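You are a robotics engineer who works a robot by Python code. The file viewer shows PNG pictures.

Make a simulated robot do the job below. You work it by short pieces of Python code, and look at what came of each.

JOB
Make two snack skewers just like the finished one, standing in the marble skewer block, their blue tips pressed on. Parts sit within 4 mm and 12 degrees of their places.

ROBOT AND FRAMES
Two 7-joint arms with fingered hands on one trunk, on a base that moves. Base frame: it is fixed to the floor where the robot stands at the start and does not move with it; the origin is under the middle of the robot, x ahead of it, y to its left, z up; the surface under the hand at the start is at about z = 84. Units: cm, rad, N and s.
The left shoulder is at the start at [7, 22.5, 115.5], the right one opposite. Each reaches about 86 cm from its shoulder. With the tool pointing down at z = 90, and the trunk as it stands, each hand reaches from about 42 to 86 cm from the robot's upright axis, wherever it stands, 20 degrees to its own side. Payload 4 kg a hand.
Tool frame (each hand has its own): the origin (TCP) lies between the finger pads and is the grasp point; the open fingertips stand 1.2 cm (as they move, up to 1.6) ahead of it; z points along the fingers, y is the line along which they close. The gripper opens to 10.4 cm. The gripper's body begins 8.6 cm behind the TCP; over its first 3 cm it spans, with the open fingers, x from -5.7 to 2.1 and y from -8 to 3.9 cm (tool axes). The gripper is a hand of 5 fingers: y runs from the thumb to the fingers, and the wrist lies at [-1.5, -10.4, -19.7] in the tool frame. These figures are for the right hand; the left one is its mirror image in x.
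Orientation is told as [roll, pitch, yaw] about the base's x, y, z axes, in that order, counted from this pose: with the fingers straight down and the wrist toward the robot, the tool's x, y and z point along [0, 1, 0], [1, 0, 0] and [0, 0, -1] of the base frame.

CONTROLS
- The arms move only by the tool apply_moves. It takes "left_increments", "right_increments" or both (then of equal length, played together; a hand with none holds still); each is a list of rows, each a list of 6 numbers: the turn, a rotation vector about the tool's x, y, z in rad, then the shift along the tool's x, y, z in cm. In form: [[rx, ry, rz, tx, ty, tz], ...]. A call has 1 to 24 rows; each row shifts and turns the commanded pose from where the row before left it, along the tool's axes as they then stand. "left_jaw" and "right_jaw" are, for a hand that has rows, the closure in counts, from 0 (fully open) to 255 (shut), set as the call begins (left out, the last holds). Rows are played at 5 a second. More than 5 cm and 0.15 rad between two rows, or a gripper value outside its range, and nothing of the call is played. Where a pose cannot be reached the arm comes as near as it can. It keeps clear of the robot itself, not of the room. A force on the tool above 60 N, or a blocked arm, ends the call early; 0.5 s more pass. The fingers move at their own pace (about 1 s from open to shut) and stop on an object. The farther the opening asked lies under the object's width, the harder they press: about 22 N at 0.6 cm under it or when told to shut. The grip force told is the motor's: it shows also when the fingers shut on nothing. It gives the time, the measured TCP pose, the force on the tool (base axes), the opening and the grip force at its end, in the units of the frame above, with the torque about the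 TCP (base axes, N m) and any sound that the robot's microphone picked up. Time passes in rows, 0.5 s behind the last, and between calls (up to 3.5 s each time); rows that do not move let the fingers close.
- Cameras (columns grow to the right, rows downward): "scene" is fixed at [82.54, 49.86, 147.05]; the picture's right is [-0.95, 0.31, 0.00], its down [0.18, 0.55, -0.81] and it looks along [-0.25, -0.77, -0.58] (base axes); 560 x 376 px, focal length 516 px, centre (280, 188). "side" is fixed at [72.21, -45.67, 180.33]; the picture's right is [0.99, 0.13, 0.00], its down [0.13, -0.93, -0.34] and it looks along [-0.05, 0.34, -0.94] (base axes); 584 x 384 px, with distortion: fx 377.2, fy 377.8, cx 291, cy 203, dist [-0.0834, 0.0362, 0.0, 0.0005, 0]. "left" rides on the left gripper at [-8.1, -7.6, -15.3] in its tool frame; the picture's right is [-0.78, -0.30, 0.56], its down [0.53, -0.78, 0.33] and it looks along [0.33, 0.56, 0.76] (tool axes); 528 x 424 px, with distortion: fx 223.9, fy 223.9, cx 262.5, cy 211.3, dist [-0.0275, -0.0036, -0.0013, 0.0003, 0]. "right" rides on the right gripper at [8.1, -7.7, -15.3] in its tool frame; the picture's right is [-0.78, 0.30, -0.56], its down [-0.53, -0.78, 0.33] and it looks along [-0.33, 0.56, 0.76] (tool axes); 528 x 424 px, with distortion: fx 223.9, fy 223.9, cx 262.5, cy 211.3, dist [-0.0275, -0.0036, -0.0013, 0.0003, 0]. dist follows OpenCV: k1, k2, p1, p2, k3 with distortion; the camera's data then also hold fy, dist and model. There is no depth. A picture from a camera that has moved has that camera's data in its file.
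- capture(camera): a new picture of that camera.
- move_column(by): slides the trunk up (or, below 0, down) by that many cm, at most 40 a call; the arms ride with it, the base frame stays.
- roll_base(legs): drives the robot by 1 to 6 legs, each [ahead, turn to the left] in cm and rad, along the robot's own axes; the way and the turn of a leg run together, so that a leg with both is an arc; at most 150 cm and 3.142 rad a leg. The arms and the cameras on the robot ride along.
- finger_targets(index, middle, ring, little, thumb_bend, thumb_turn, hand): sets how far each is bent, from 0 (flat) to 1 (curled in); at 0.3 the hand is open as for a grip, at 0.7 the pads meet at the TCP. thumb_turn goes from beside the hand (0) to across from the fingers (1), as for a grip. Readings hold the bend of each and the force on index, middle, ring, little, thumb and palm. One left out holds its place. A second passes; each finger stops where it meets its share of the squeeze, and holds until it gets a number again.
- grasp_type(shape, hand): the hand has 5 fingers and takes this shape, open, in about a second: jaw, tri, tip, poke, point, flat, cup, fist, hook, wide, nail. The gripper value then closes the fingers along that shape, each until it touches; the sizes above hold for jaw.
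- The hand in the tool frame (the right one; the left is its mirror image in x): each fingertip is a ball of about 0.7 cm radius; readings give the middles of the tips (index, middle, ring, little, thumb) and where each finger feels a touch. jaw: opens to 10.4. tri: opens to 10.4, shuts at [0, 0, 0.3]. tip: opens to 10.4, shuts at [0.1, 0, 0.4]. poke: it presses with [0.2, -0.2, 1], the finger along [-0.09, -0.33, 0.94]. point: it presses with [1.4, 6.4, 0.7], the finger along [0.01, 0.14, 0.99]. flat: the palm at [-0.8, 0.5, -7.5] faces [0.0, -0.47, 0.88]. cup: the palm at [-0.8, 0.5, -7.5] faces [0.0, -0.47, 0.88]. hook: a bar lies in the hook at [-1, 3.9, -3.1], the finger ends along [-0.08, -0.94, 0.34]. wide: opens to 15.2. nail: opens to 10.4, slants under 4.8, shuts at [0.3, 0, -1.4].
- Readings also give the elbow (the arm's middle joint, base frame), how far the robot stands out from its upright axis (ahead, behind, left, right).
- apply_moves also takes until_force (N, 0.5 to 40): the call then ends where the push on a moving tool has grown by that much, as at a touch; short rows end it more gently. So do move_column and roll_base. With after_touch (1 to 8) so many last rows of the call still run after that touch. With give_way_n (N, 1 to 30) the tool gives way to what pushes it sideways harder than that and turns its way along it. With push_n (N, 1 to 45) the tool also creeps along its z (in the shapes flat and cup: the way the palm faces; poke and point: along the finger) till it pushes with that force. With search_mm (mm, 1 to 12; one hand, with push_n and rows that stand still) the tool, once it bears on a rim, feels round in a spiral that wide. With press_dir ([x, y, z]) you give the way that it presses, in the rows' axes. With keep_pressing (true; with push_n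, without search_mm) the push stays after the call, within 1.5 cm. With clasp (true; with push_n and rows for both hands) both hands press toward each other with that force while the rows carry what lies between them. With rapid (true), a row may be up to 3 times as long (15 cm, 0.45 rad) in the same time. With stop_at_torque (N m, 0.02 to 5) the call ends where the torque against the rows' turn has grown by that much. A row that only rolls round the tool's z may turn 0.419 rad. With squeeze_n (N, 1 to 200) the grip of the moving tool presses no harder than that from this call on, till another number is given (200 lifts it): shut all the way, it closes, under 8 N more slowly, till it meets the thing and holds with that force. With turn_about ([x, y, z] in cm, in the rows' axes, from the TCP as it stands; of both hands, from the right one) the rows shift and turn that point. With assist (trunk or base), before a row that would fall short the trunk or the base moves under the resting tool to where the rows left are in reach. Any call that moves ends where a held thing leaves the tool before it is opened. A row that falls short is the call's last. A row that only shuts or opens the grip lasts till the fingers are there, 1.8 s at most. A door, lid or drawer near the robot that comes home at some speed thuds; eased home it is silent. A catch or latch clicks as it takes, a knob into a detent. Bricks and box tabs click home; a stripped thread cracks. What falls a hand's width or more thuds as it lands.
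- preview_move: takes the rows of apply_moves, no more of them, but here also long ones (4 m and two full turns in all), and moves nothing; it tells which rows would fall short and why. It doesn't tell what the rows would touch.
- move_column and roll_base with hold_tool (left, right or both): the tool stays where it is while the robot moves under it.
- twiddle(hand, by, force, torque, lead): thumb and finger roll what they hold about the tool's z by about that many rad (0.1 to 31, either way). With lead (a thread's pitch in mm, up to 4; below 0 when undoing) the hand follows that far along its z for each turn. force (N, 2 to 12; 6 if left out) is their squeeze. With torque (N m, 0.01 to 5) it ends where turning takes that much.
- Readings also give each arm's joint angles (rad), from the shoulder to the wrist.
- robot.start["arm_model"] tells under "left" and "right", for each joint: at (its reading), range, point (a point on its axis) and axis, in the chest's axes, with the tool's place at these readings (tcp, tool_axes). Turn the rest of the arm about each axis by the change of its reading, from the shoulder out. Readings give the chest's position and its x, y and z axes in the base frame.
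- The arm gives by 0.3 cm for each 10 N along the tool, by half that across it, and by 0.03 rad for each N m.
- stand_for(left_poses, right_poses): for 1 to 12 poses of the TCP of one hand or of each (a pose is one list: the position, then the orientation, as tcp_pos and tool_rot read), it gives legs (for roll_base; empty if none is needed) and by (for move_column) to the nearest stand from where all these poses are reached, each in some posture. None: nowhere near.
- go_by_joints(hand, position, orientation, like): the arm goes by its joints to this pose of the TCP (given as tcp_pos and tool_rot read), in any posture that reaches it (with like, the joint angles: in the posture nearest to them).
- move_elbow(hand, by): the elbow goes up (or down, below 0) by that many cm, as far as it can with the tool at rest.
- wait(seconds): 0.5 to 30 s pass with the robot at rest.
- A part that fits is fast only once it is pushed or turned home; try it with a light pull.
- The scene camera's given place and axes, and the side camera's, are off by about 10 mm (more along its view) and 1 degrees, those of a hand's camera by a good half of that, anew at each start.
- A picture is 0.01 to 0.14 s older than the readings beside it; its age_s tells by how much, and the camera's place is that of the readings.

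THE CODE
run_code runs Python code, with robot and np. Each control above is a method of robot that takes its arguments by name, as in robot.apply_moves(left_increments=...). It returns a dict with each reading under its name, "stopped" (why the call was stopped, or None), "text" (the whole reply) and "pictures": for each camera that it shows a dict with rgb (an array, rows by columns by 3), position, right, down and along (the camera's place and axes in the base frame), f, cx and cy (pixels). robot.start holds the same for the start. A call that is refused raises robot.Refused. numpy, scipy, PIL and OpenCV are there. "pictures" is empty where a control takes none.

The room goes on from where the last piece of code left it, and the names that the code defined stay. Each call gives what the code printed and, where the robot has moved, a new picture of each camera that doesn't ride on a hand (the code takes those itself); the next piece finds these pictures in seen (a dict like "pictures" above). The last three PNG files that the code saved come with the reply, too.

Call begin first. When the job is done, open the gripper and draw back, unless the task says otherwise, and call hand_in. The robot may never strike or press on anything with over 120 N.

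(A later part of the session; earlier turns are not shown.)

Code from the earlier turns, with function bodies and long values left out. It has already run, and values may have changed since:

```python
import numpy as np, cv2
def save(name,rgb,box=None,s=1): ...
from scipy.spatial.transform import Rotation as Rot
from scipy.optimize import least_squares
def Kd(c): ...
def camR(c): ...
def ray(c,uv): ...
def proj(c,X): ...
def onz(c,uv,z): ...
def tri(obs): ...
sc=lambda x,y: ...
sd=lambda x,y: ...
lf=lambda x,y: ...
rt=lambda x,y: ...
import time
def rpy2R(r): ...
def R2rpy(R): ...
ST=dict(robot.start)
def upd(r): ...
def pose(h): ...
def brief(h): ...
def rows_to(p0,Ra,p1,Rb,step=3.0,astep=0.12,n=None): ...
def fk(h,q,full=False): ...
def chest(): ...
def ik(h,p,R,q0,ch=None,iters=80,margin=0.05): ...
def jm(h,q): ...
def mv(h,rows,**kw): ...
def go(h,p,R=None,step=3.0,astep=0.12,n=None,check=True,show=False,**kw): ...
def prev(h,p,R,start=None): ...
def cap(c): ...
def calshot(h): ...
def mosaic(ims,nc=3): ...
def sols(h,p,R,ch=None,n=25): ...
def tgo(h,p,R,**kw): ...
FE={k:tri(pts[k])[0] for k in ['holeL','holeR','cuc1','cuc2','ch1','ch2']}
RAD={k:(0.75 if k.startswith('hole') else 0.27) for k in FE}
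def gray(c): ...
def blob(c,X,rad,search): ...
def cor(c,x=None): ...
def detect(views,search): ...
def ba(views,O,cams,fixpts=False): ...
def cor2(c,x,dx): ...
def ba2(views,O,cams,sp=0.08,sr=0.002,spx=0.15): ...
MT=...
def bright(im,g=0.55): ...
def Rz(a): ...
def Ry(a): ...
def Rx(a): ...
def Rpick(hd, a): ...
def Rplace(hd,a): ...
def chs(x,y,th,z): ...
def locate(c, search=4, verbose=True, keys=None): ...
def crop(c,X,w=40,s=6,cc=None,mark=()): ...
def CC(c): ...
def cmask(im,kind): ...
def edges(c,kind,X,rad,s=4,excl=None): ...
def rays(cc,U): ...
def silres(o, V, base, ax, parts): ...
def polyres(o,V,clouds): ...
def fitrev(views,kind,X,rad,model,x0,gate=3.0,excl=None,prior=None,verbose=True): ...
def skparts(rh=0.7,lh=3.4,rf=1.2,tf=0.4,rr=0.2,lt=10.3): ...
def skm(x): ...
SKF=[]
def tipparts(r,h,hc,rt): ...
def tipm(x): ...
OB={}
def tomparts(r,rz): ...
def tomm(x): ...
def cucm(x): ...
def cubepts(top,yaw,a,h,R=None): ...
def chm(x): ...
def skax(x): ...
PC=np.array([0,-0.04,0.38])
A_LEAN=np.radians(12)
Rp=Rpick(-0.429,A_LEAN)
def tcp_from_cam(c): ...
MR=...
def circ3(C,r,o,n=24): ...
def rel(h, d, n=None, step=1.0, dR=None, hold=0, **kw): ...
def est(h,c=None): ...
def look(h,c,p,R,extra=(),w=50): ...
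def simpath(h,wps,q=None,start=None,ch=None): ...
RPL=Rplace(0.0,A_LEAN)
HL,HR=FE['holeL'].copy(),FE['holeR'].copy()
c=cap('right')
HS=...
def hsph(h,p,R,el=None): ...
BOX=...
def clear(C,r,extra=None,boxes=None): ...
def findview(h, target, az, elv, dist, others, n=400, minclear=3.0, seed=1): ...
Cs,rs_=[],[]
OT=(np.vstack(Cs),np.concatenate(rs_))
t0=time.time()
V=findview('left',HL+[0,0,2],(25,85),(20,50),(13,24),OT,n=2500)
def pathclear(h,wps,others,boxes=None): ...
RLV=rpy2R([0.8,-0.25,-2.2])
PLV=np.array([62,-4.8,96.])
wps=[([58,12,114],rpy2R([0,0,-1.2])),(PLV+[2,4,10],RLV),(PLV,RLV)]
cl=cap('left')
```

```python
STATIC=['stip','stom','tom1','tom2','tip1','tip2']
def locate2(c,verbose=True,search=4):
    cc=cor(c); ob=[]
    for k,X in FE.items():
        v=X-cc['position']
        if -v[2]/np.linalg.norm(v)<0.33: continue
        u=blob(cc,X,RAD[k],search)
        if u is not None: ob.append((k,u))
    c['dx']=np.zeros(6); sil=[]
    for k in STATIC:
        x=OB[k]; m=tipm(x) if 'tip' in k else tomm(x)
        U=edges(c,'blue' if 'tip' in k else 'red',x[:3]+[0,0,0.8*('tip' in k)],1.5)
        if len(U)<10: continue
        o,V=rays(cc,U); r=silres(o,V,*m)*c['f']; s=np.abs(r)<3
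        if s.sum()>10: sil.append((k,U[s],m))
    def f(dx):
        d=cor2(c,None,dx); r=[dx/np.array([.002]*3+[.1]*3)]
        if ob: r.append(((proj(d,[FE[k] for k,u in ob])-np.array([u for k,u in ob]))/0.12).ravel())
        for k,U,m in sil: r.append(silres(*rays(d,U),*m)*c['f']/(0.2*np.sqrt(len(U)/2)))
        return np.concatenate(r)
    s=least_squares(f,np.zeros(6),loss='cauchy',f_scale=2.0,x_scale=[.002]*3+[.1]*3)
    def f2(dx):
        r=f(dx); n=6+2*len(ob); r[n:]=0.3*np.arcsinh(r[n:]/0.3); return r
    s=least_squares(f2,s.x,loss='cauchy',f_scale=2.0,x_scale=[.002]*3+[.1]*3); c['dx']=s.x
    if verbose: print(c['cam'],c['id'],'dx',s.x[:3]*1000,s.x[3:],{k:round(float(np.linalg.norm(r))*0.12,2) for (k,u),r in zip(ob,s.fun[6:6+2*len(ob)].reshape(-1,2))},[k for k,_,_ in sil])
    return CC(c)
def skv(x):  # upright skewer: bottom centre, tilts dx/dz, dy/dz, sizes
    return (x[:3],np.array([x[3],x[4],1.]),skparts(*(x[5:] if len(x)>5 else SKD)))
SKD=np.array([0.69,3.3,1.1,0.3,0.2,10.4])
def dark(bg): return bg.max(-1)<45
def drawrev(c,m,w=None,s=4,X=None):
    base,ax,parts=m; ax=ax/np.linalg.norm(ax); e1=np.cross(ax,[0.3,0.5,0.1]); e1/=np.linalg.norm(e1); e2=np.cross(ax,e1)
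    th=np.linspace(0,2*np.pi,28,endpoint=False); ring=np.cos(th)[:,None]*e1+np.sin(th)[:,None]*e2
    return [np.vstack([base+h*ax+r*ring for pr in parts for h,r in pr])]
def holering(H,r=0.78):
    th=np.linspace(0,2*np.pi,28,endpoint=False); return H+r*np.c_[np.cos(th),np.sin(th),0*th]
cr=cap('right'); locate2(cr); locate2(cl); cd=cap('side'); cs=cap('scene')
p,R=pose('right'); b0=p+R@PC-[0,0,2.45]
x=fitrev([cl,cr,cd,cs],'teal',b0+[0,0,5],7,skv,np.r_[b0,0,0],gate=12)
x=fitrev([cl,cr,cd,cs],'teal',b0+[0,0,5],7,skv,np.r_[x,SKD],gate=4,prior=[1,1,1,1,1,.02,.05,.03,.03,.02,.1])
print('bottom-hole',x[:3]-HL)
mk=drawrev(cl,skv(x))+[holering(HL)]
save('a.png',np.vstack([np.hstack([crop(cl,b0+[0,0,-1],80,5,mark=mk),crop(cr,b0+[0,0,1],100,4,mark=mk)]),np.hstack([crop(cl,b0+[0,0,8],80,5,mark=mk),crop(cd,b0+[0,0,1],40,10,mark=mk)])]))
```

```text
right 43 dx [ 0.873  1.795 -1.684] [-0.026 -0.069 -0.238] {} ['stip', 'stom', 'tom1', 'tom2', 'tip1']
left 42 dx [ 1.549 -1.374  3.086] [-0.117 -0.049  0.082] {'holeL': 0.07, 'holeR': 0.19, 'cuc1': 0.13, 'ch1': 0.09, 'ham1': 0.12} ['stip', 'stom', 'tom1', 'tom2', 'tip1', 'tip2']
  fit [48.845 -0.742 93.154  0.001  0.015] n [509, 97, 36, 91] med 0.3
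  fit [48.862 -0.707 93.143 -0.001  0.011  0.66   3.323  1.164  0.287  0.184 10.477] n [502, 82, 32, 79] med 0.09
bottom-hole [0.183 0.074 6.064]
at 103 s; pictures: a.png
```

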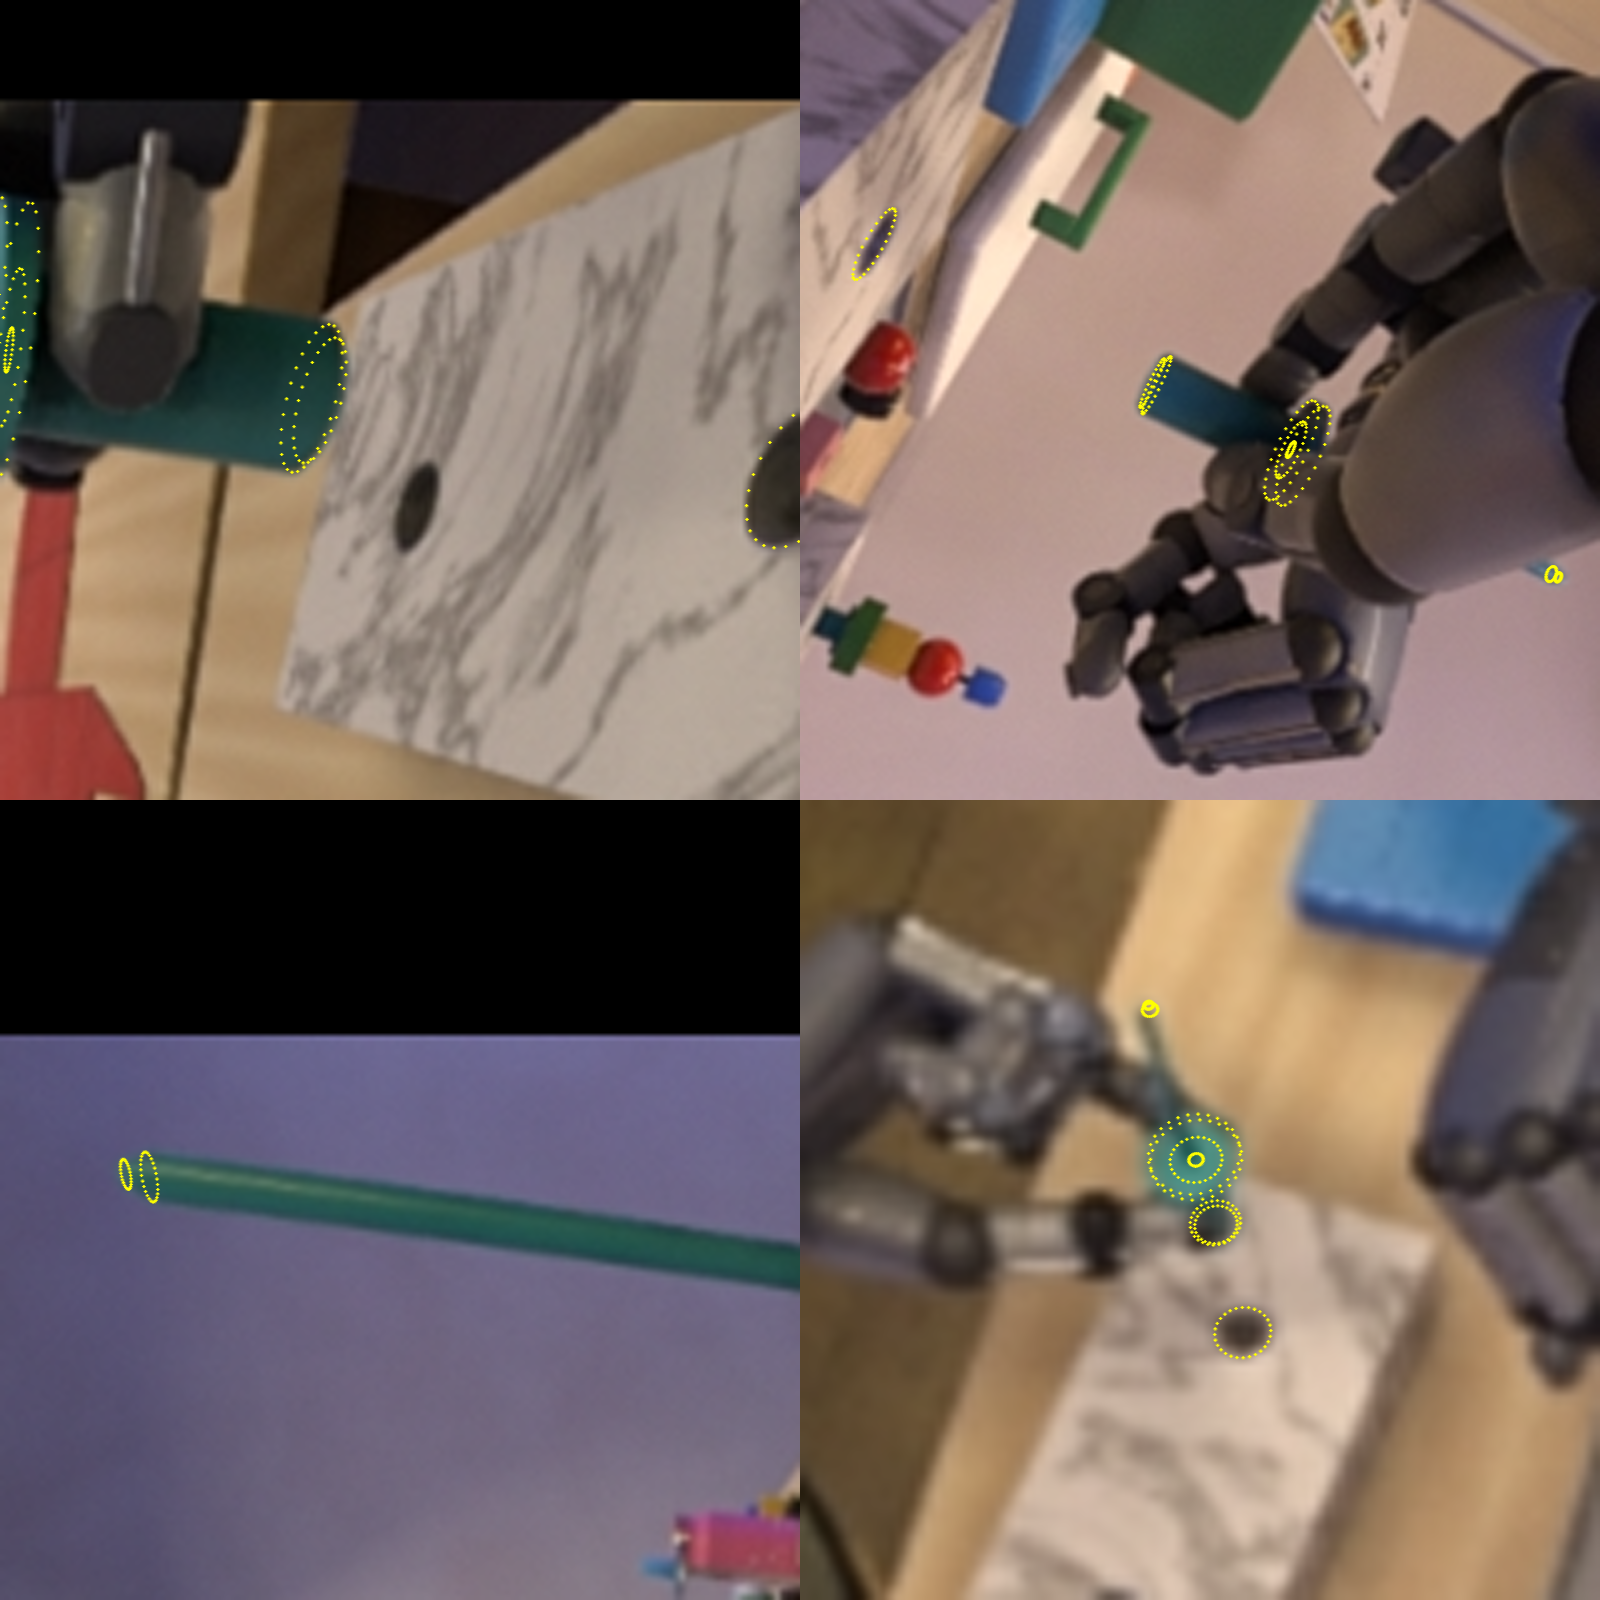

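```python
SKD=x[5:].copy(); xs=x[:5].copy()
def meas_sk(xs,H,show=True,cams=('left','right','side')):
    cl=cap('left'); locate2(cl,False); cr=cap('right'); locate2(cr,False); cd=cap('side')
    vs=[v for v in [cl,cr,cd] if v['cam'] in cams]
    x=fitrev(vs,'teal',xs[:3]+[0,0,5],7,skv,xs,gate=5)
    xl=fitrev([cl],'teal',xs[:3]+[0,0,5],7,skv,x,gate=3,verbose=False)
    print('bottom-hole',x[:3]-H,'tilt',x[3:],' left only',xl[:3]-H,xl[3:])
    if show:
        mk=drawrev(cl,skv(x))+[holering(H)]
        save('a.png',np.hstack([crop(cl,H+[0,0,1],66,6,mark=mk),crop(cr,H+[0,0,1],66,6,mark=mk)]))
    return x
d=HL+[0,0,0.5]-xs[:3]
r=rel('right',d,step=0.8,until_force=3); print(brief('right'),ST['right_joint angles'],ST['right_elbow'])
xs[:3]+=d; xs=meas_sk(xs,HL)
```

```text
t=105.8 right p=[48.31 -0.71 90.27] rot=[-1.364 -0.004  1.574] F=[-0.6, -0.4, -0.4] T=[-0.03, -0.02, 0.02] open=0.92 ff=12.3 fs=[10.8, 0.1, 0.0, 0.0, 11.0, 0.0] stop=None [0.106, 0.38, -0.787, 1.829, -0.281, -0.269, -0.81] [7.36, -33.49, 95.86]
  fit [48.724 -0.93  87.554 -0.003  0.01 ] n [418, 71, 32] med 0.13
bottom-hole [ 0.045 -0.15   0.474] tilt [-0.003  0.01 ]  left only [ 0.077 -0.049  0.531] [-0.003  0.006]
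at 106 s; pictures: scene, side, a.png
```

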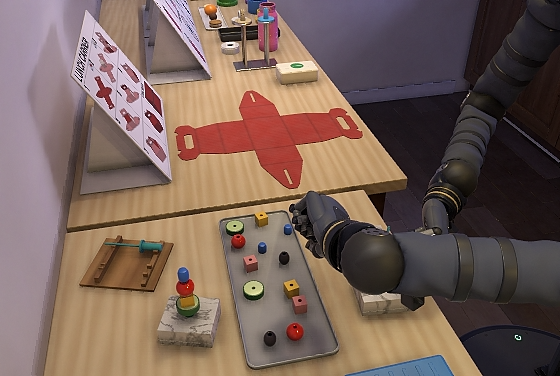

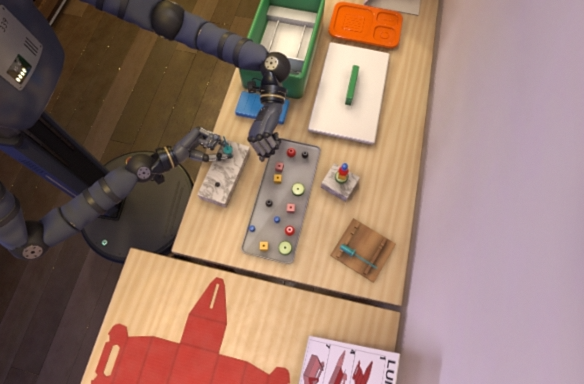

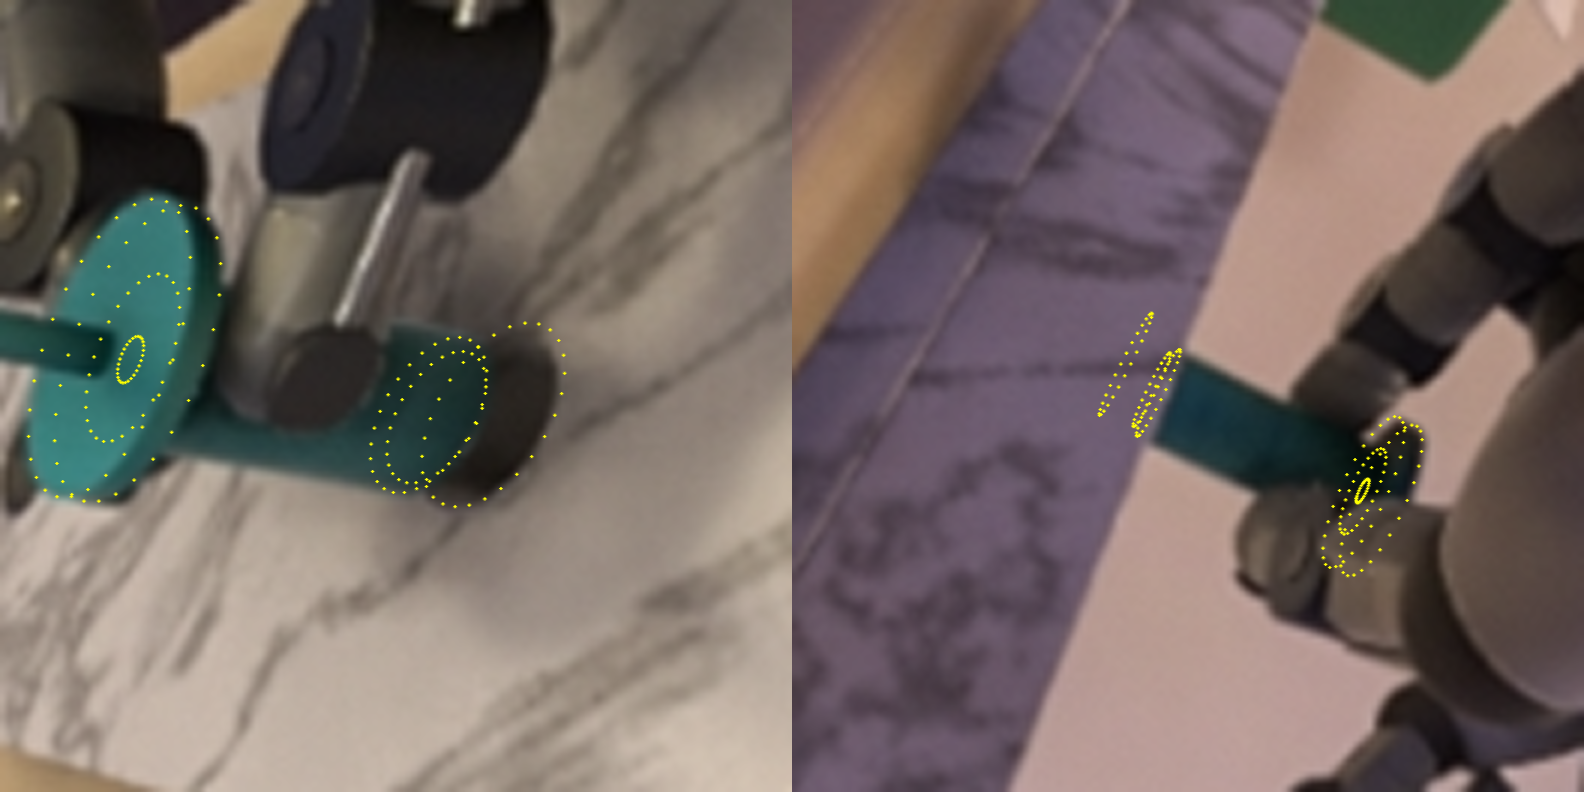

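```python
r=rel('right',[-0.06,0.1,-0.2],n=2); xs[:3]+=[-0.06,0.1,-0.2]; xs=meas_sk(xs,HL,False)
p0=pose('right')[0]
r=rel('right',[0,0,-0.9],step=0.1,until_force=3); print(brief('right'))
xs[:3]+=pose('right')[0]-p0; xs=meas_sk(xs,HL)
```

```text
fit [48.566 -0.856 87.355  0.007  0.05 ] n [416, 50, 30] med 0.13
bottom-hole [-0.113 -0.075  0.276] tilt [0.007 0.05 ]  left only [-0.08   0.028  0.35 ] [0.01  0.055]
t=108.5 right p=[48.25 -0.67 89.64] rot=[-1.364 -0.002  1.571] F=[0.5, 0.2, -0.9] T=[-0.01, -0.02, 0.01] open=0.99 ff=11.9 fs=[11.0, 0.1, 0.0, 0.1, 11.0, 0.0] stop=stopped in row 6 (right hand): the force on the tool changed by as much as was asked; the commanded pose now lies on the row's line, as far along as the tool got
  fit [48.709 -0.685 86.961 -0.02  -0.003] n [402, 59, 39] med 0.12
bottom-hole [ 0.03   0.095 -0.119] tilt [-0.02  -0.003]  left only [ 0.044  0.142 -0.083] [-0.017  0.002]
at 108 s; pictures: scene, side, a.png
```

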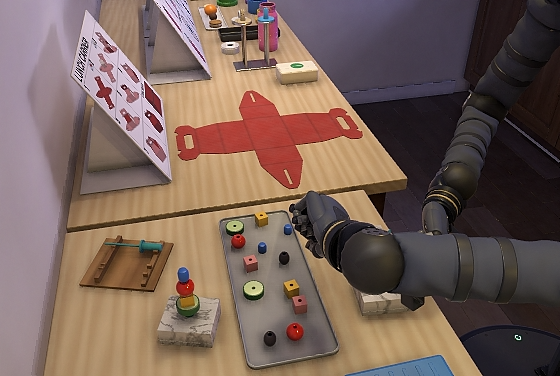

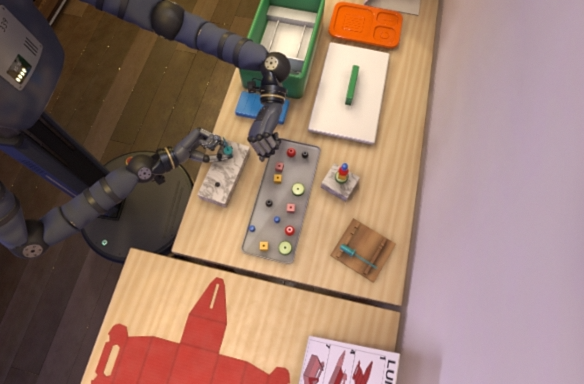

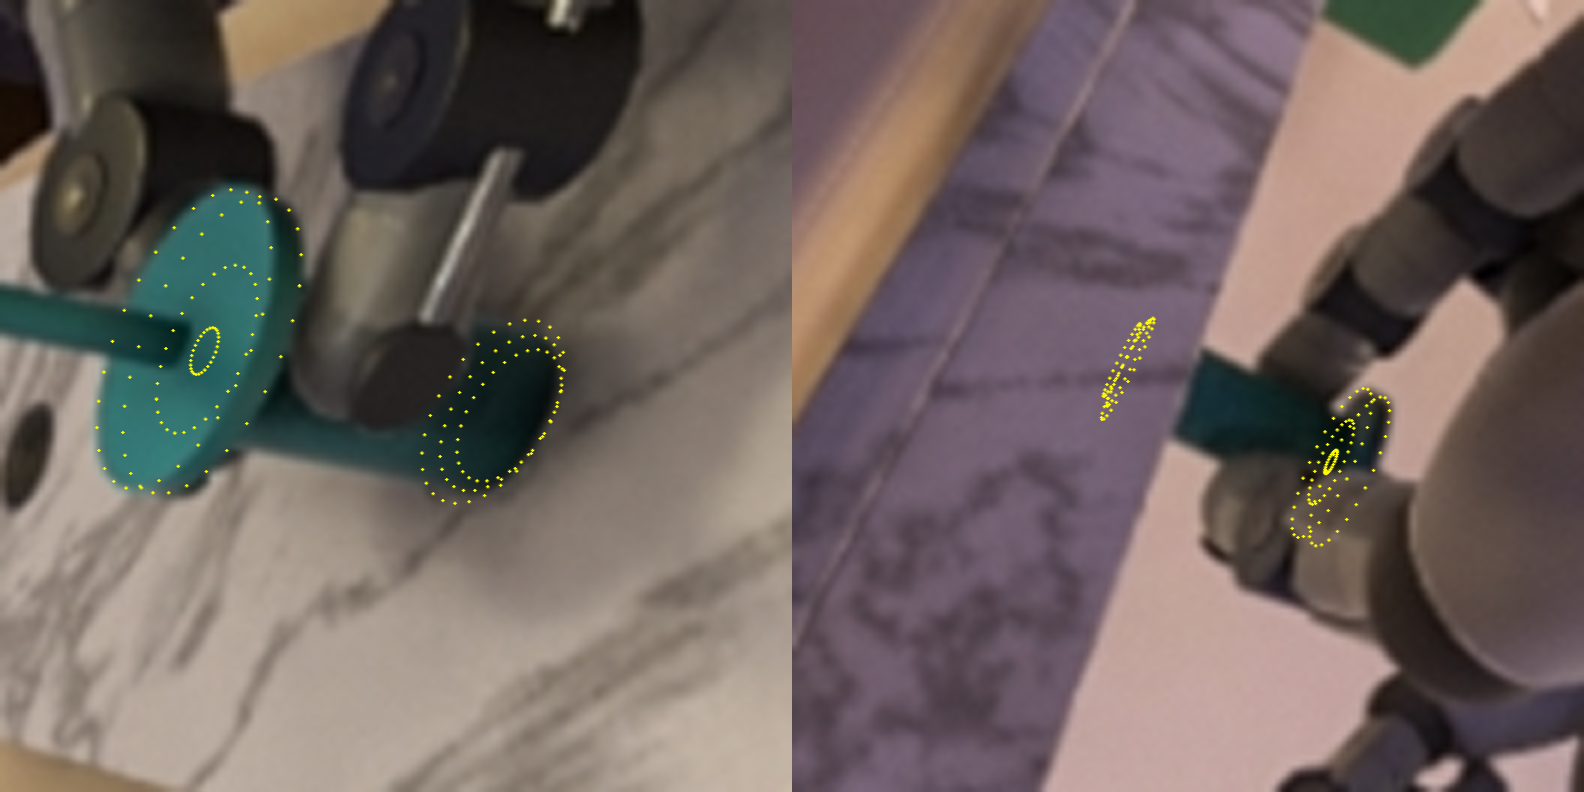

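```python
def mf(h,t=0.6):
    r=upd(robot.wait(seconds=t)); return np.array(r.get(h+'_mean force',r[h+'_force']))
print(mf('right',1.0),ST['right_fingertips'],ST.get('right_touch'))
for i in range(3):
    p0=pose('right')[0]
    r=rel('right',[0,0,-0.15],n=2,hold=3); print(brief('right'),r.get('right_mean force'))
    if r['right_mean force'][2]>4: break
xs[2]-=0.15*(i+1); xs=meas_sk(xs,HL)
```

```text
[ 0.38 -0.39 -0.2 ] [[0.1, 1.08, 0.4], [-0.72, -0.17, -5.78], [-2.51, -0.4, -6.51], [-3.75, -0.45, -7.06], [0.16, -1.19, 0.18]] [[0.15, 0.64, 0.32], None, None, None, [0.22, -0.71, 0.35]]
t=110.6 right p=[48.24 -0.78 89.58] rot=[-1.364 -0.002  1.572] F=[0.3, 0.1, 0.5] T=[-0.02, -0.01, -0.01] open=0.98 ff=11.9 fs=[10.4, 0.0, 0.1, 0.0, 10.4, 0.1] stop=None [0.42, 0.14, 0.15]
t=111.7 right p=[48.32 -0.71 89.26] rot=[-1.364 -0.002  1.572] F=[0.3, 0.1, 0.8] T=[-0.01, 0.02, -0.02] open=0.98 ff=11.9 fs=[10.4, 0.0, 0.0, 0.0, 10.4, 0.0] stop=None [0.29, -0.26, -0.04]
t=112.8 right p=[48.23 -0.76 89.3 ] rot=[-1.364 -0.002  1.572] F=[0.0, 0.5, -0.2] T=[0.01, 0.02, 0.02] open=0.98 ff=12.4 fs=[10.3, 0.1, 0.1, 0.1, 10.4, 0.1] stop=None [0.1, 0.15, -0.12]
  fit [48.666 -0.799 86.505 -0.003 -0.   ] n [360, 42, 35] med 0.11
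bottom-hole [-0.013 -0.018 -0.574] tilt [-0.003 -0.   ]  left only [ 0.027  0.103 -0.5  ] [-0.001  0.002]
at 113 s; pictures: scene, side, a.png
```

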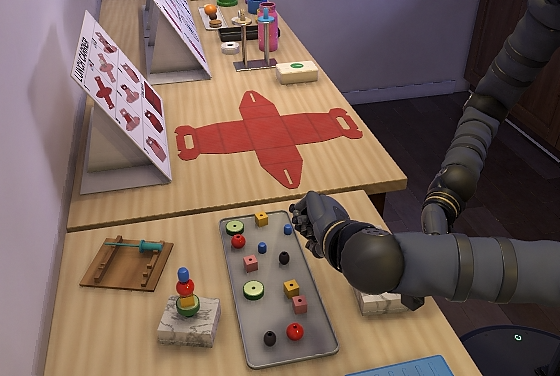

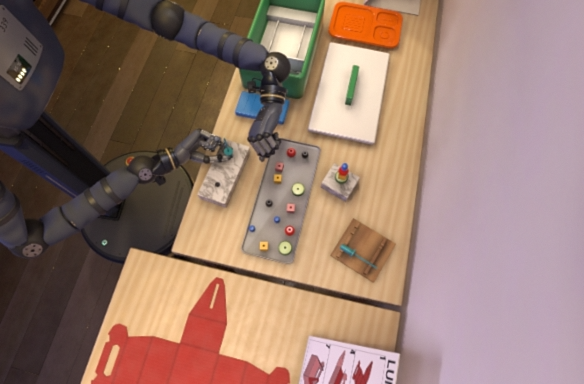

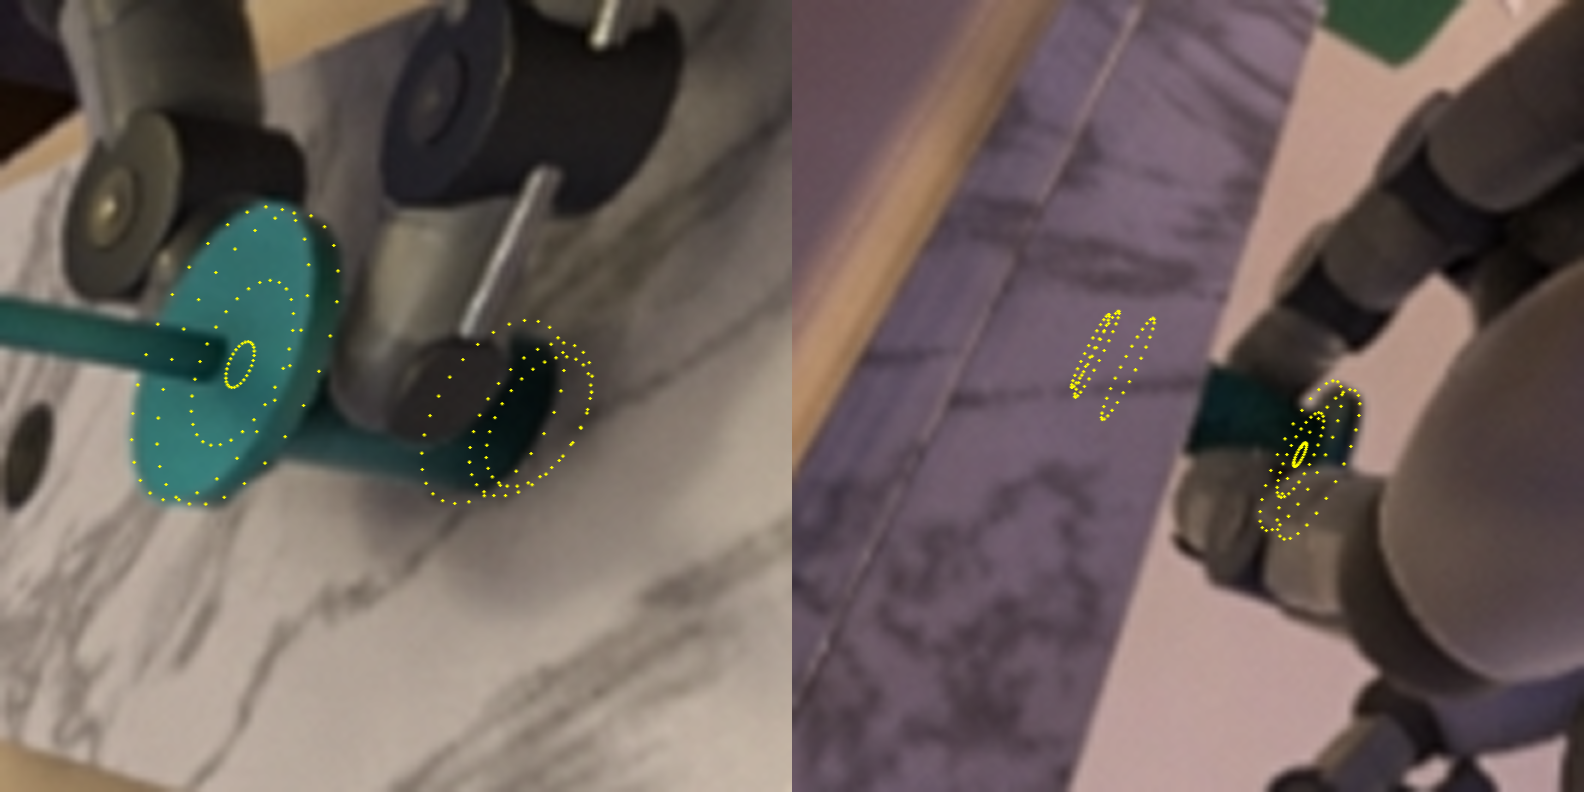

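```python
dz=0
for i in range(4):
    r=rel('right',[0,0,-0.26],n=2,hold=3); dz+=0.26; print(ST['right_tcp_pos'],r.get('right_mean force'),ST['right_finger forces'])
    if np.linalg.norm(r['right_mean force'])>2.5: break
xs[2]-=dz; xs=meas_sk(xs,HL)
```

```text
[48.2, -0.67, 88.96] [-0.04, 0.0, -0.08] [10.4, 0.0, 0.0, 0.0, 10.4, 0.1]
[48.24, -0.66, 88.68] [0.27, 0.03, 0.3] [10.3, 0.1, 0.0, 0.0, 10.4, 0.0]
[48.3, -0.6, 88.49] [-0.12, 0.29, -0.39] [10.5, 0.0, 0.0, 0.0, 10.4, 0.0]
[48.34, -0.77, 88.24] [-0.02, 0.08, -0.02] [10.4, 0.0, 0.1, 0.1, 10.3, 0.1]
  fit [48.693 -0.747 85.552  0.008  0.001] n [333, 20, 30] med 0.11
bottom-hole [ 0.014  0.034 -1.527] tilt [0.008 0.001]  left only [ 0.026  0.07  -1.497] [0.009 0.004]
at 117 s; pictures: scene, side, a.png
```

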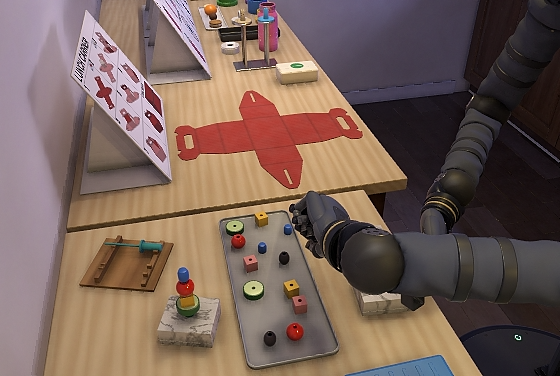

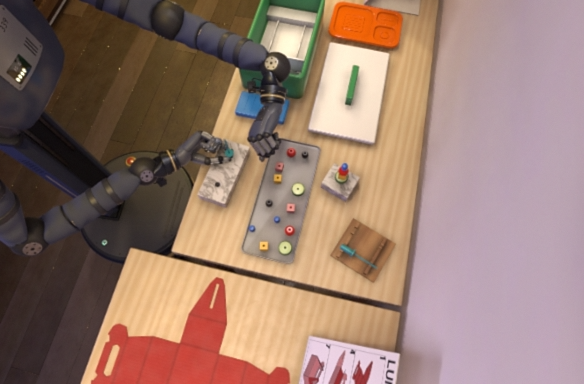

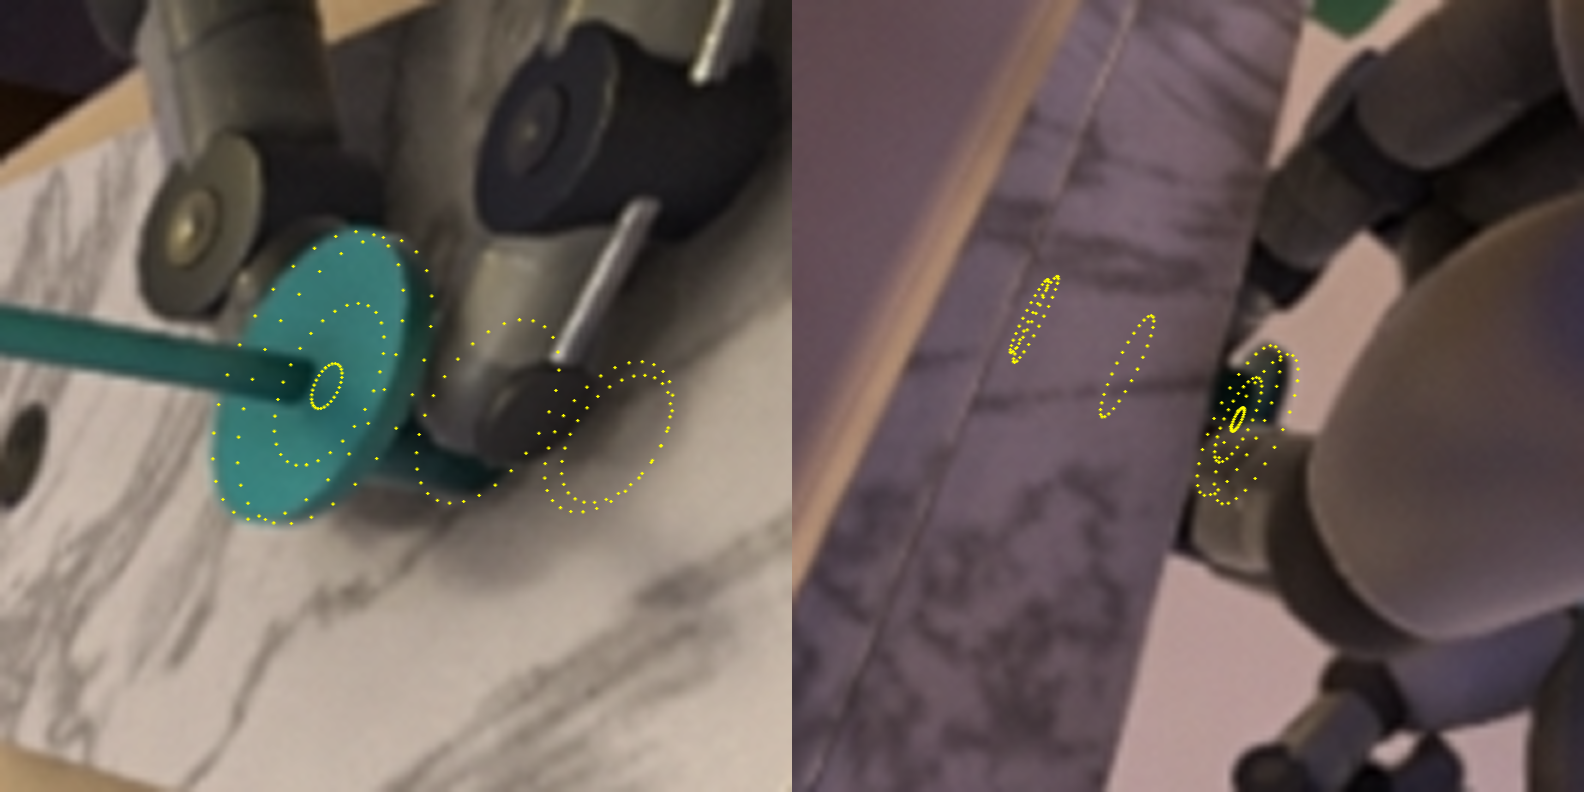

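```python
r=mv('right',[[0]*6]*4,right_jaw=172); print(brief('right'),r['text'].split('\n')[-1])
xs2=xs.copy(); xs2[2]=84.95
xs2=meas_sk(xs2,HL,False,cams=('left','side'))
r=rel('right',[-3.5,0,0.8],step=0.7,until_force=4); print(brief('right'))
r=rel('right',[-1,-2,8],step=1.5); print(brief('right'))
xs2=meas_sk(xs2,HL); SKL=xs2.copy()
```

```text
t=119.2 right p=[48.34 -0.77 88.25] rot=[-1.364 -0.002  1.572] F=[-0.2, 0.3, -0.2] T=[-0.03, -0.01, 0.03] open=3.28 ff=0.1 fs=[0.0, 0.0, 0.0, 0.1, 0.1, 0.1] stop=None chest axes: [[1.0, -0.0063, -0.0002], [0.0063, 1.0, 0.0], [0.0002, 0.0, 1.0]]
  fit [48.716 -0.692 84.981  0.002  0.003] n [325, 37] med 0.12
bottom-hole [ 0.037  0.089 -2.098] tilt [0.002 0.003]  left only [ 0.043  0.106 -2.082] [0.003 0.007]
t=121.2 right p=[44.77 -0.58 89.  ] rot=[-1.364 -0.002  1.572] F=[-0.4, 0.5, -0.7] T=[-0.01, -0.02, -0.02] open=3.28 ff=0.0 fs=[0.1, 0.0, 0.1, 0.0, 0.0, 0.1] stop=None
t=122.7 right p=[43.72 -2.7  97.06] rot=[-1.364 -0.002  1.572] F=[-0.2, -0.3, -0.1] T=[-0.01, -0.01, -0.02] open=3.28 ff=0.0 fs=[0.0, 0.0, 0.0, 0.0, 0.0, 0.1] stop=None
  fit [48.736 -0.67  84.947  0.004  0.005] n [325, 173, 25] med 0.13
bottom-hole [ 0.058  0.111 -2.132] tilt [0.004 0.005]  left only [ 0.079  0.146 -2.108] [ 0.001 -0.001]
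at 123 s; pictures: scene, side, a.png
```

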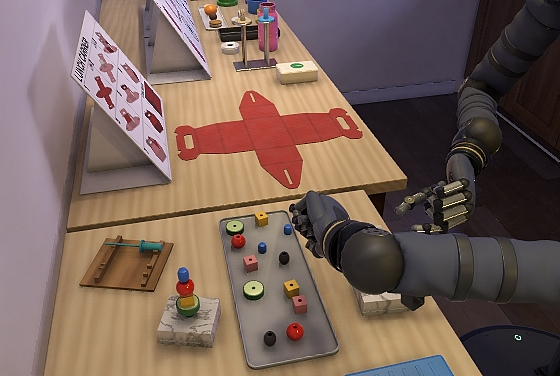

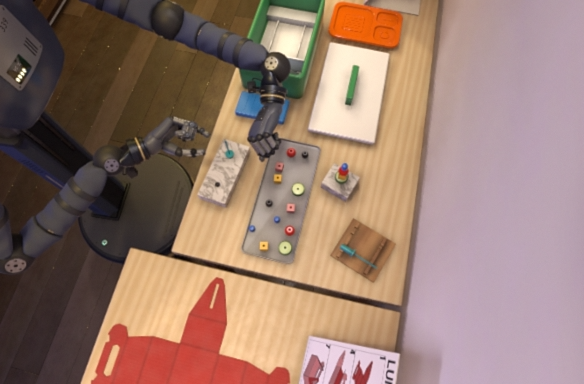

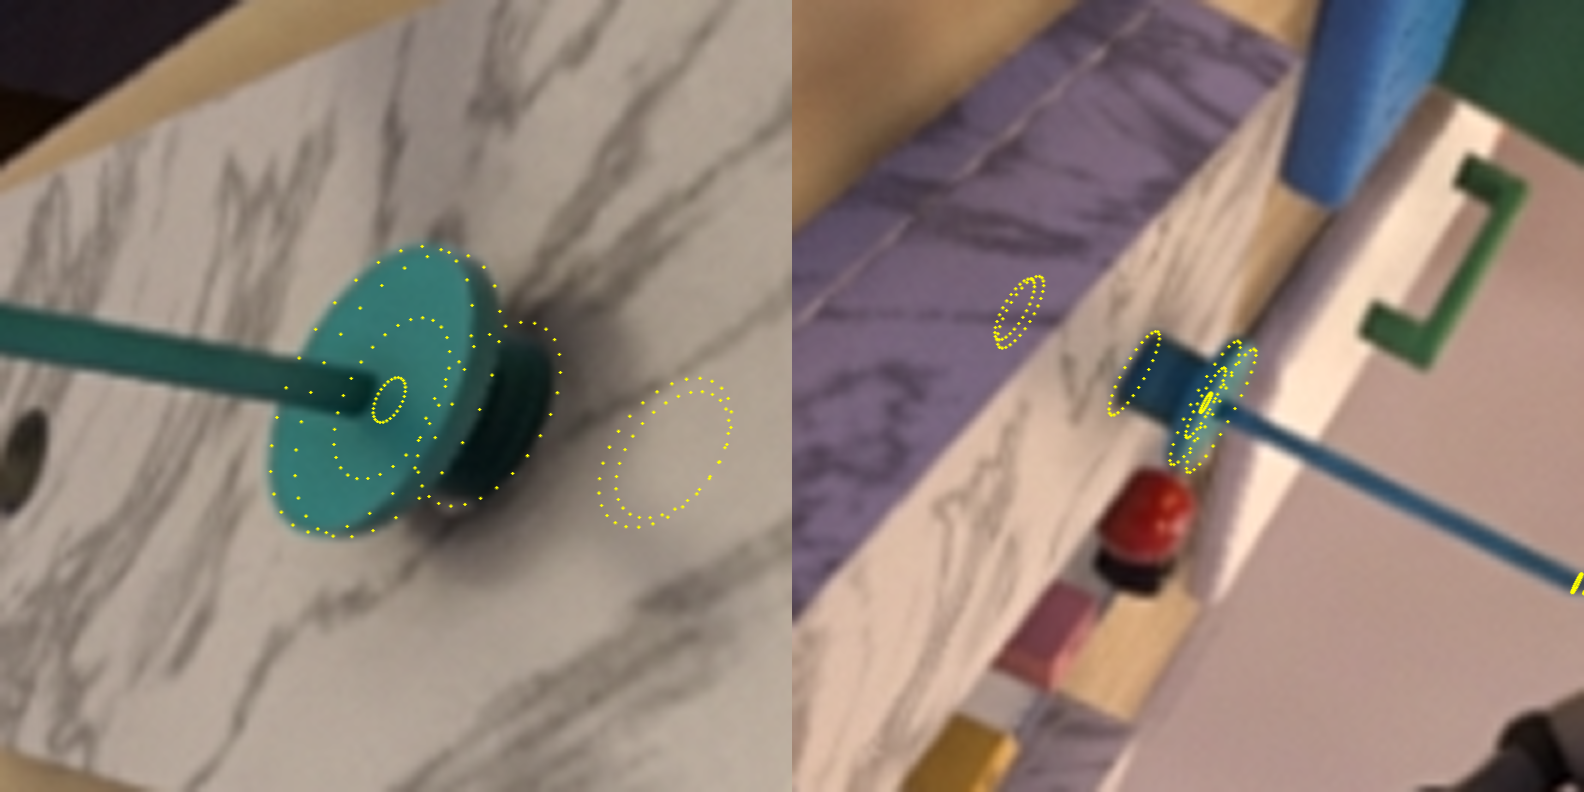

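```python
BOX.append(([47.4,-2,84],[50,0.6,96.5]))
def park_left():
    tgo('left',PLV+[2,4,10],RLV); tgo('left',[58,12,114],rpy2R([0,0,-1.2])); tgo('left',[42,15,117],rpy2R([0,0,-0.6]))
park_left()
tgo('right',[46,-14,104],RPL)
tgo('right',[49,-39,109],rpy2R([0.21,0,0.79]))
print(brief('right'),ST['right_joint angles'],ST['right_elbow'])
r=upd(robot.roll_base(legs=[[4,0.006],[15.2,0.35]])); print(r['stopped'],ST['robot x, y, heading'],ST['chest position'])
r=upd(robot.move_column(by=-4.5)); print(r['stopped'],ST['chest position'])
print(brief('right'),ST['right_joint angles'],ST['right_elbow']); print(brief('left'))
G2=SKF[1][:3]+2.45*skax(SKF[1]); print(G2)
simpath('right',[(G2-Rp@PC+[0,0,10],Rp),(G2-Rp@PC,Rp)]);
```

```text
t=133.3 right p=[ 49.01 -38.97 108.97] rot=[ 0.209 -0.001  0.788] F=[0.5, 1.4, 0.3] T=[0.0, -0.03, -0.02] open=3.28 ff=0.0 fs=[0.0, 0.1, 0.0, 0.0, 0.0, 0.0] stop=None [0.923, 1.131, -0.609, 1.431, 1.782, -1.454, -0.548] [15.83, -51.79, 119.11]
None [14.83, 2.82, 0.344] [14.92, 2.7, 126.88]
None [14.85, 2.68, 122.77]
t=137.0 right p=[ 78.03 -15.83 104.53] rot=[ 0.21  -0.004  1.138] F=[-0.1, -0.2, -0.5] T=[-0.04, 0.02, -0.04] open=3.28 ff=0.1 fs=[0.1, 0.0, 0.1, 0.1, 0.0, 0.0] stop=None [0.918, 1.129, -0.606, 1.428, 1.78, -1.454, -0.552] [51.3, -39.41, 114.68]
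t=137.0 left p=[ 52.89  32.63 112.7 ] rot=[ 0.    -0.003 -0.247] F=[0.5, -0.2, 0.4] T=[0.0, -0.03, 0.03] open=9.61 ff=0.0 fs=[0.0, 0.0, 0.0, 0.0, 0.0, 0.0] stop=None
[ 83.962 -22.177  86.063]
  sim [ 84.051 -22.174  96.435] err 0.0 margin 0.52 [ 0.96  0.99 -0.65  0.93  1.72 -1.49 -0.95] [ 54. -36. 113.]
  sim [ 84.051 -22.174  86.435] err 0.001 margin 0.53 [ 0.86  0.88 -0.66  0.75  1.73 -1.36 -1.14] [ 54. -33. 110.]
at 137 s; pictures: scene, side
```

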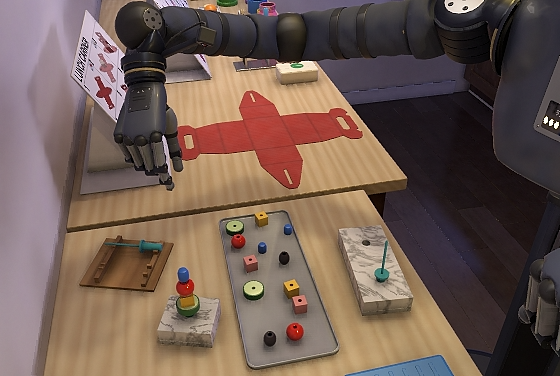

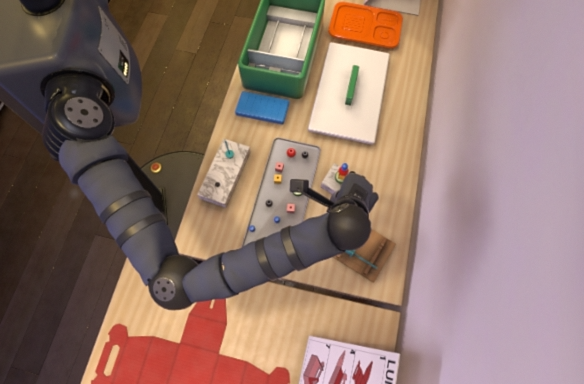

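```python
del FE['holeL']
pathclear('right',[(G2-Rp@PC+[0,0,10],Rp),(G2-Rp@PC+[0,0,5],Rp)],None,BOX[:-2])
tgo('right',G2-Rp@PC+[0,0,10],Rp); c0=cap('right'); locate2(c0)
tgo('right',G2-Rp@PC+[0,0,4],Rp,step=1.5)
p,R,c=est('right'); cs=cap('scene')
def skm2(x): return (x[:3],skax(x),skparts(*SKD))
x=fitrev([c0,c,cs],'teal',G2+2*skax(SKF[1]),6,skm2,SKF[1][:5],gate=4); print(SKF[1][:5])
G2=(G2+x[:3]+2.45*skax(x))/2
r=rel('right',G2-Rp@PC-p,step=0.8,until_force=4); print(brief('right'))
p,R,c=est('right'); print('pinch centre error',p+R@PC-G2)
save('a.png',look('right',c,p,R,[G2[None]]))
```

```text
path [ 84.051 -22.174  96.435] err 0.001 margin 0.52 clear 4.2
  path [ 84.051 -22.174  91.435] err 0.0 margin 0.53 clear 3.9
right 67 dx [1.501 1.104 0.757] [ 0.125 -0.016  0.083] {'cuc1': 0.06, 'cuc2': 0.02, 'ch1': 0.1, 'ham1': 0.03, 'ham2': 0.07} ['stip', 'stom', 'tom1', 'tom2', 'tip1']
  fit [ 81.654 -21.217  86.255  -0.422  -0.017] n [83, 82, 105] med 0.2
[ 81.733 -21.161  86.035  -0.428   0.012]
t=141.7 right p=[ 84.06 -22.17  86.45] rot=[0.209 0.006 1.136] F=[0.3, -0.4, -0.5] T=[-0.01, 0.03, 0.0] open=3.28 ff=0.0 fs=[0.0, 0.0, 0.0, 0.0, 0.0, 0.0] stop=None
pinch centre error [-0.002  0.038  0.015]
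at 142 s; pictures: scene, side, a.png
```

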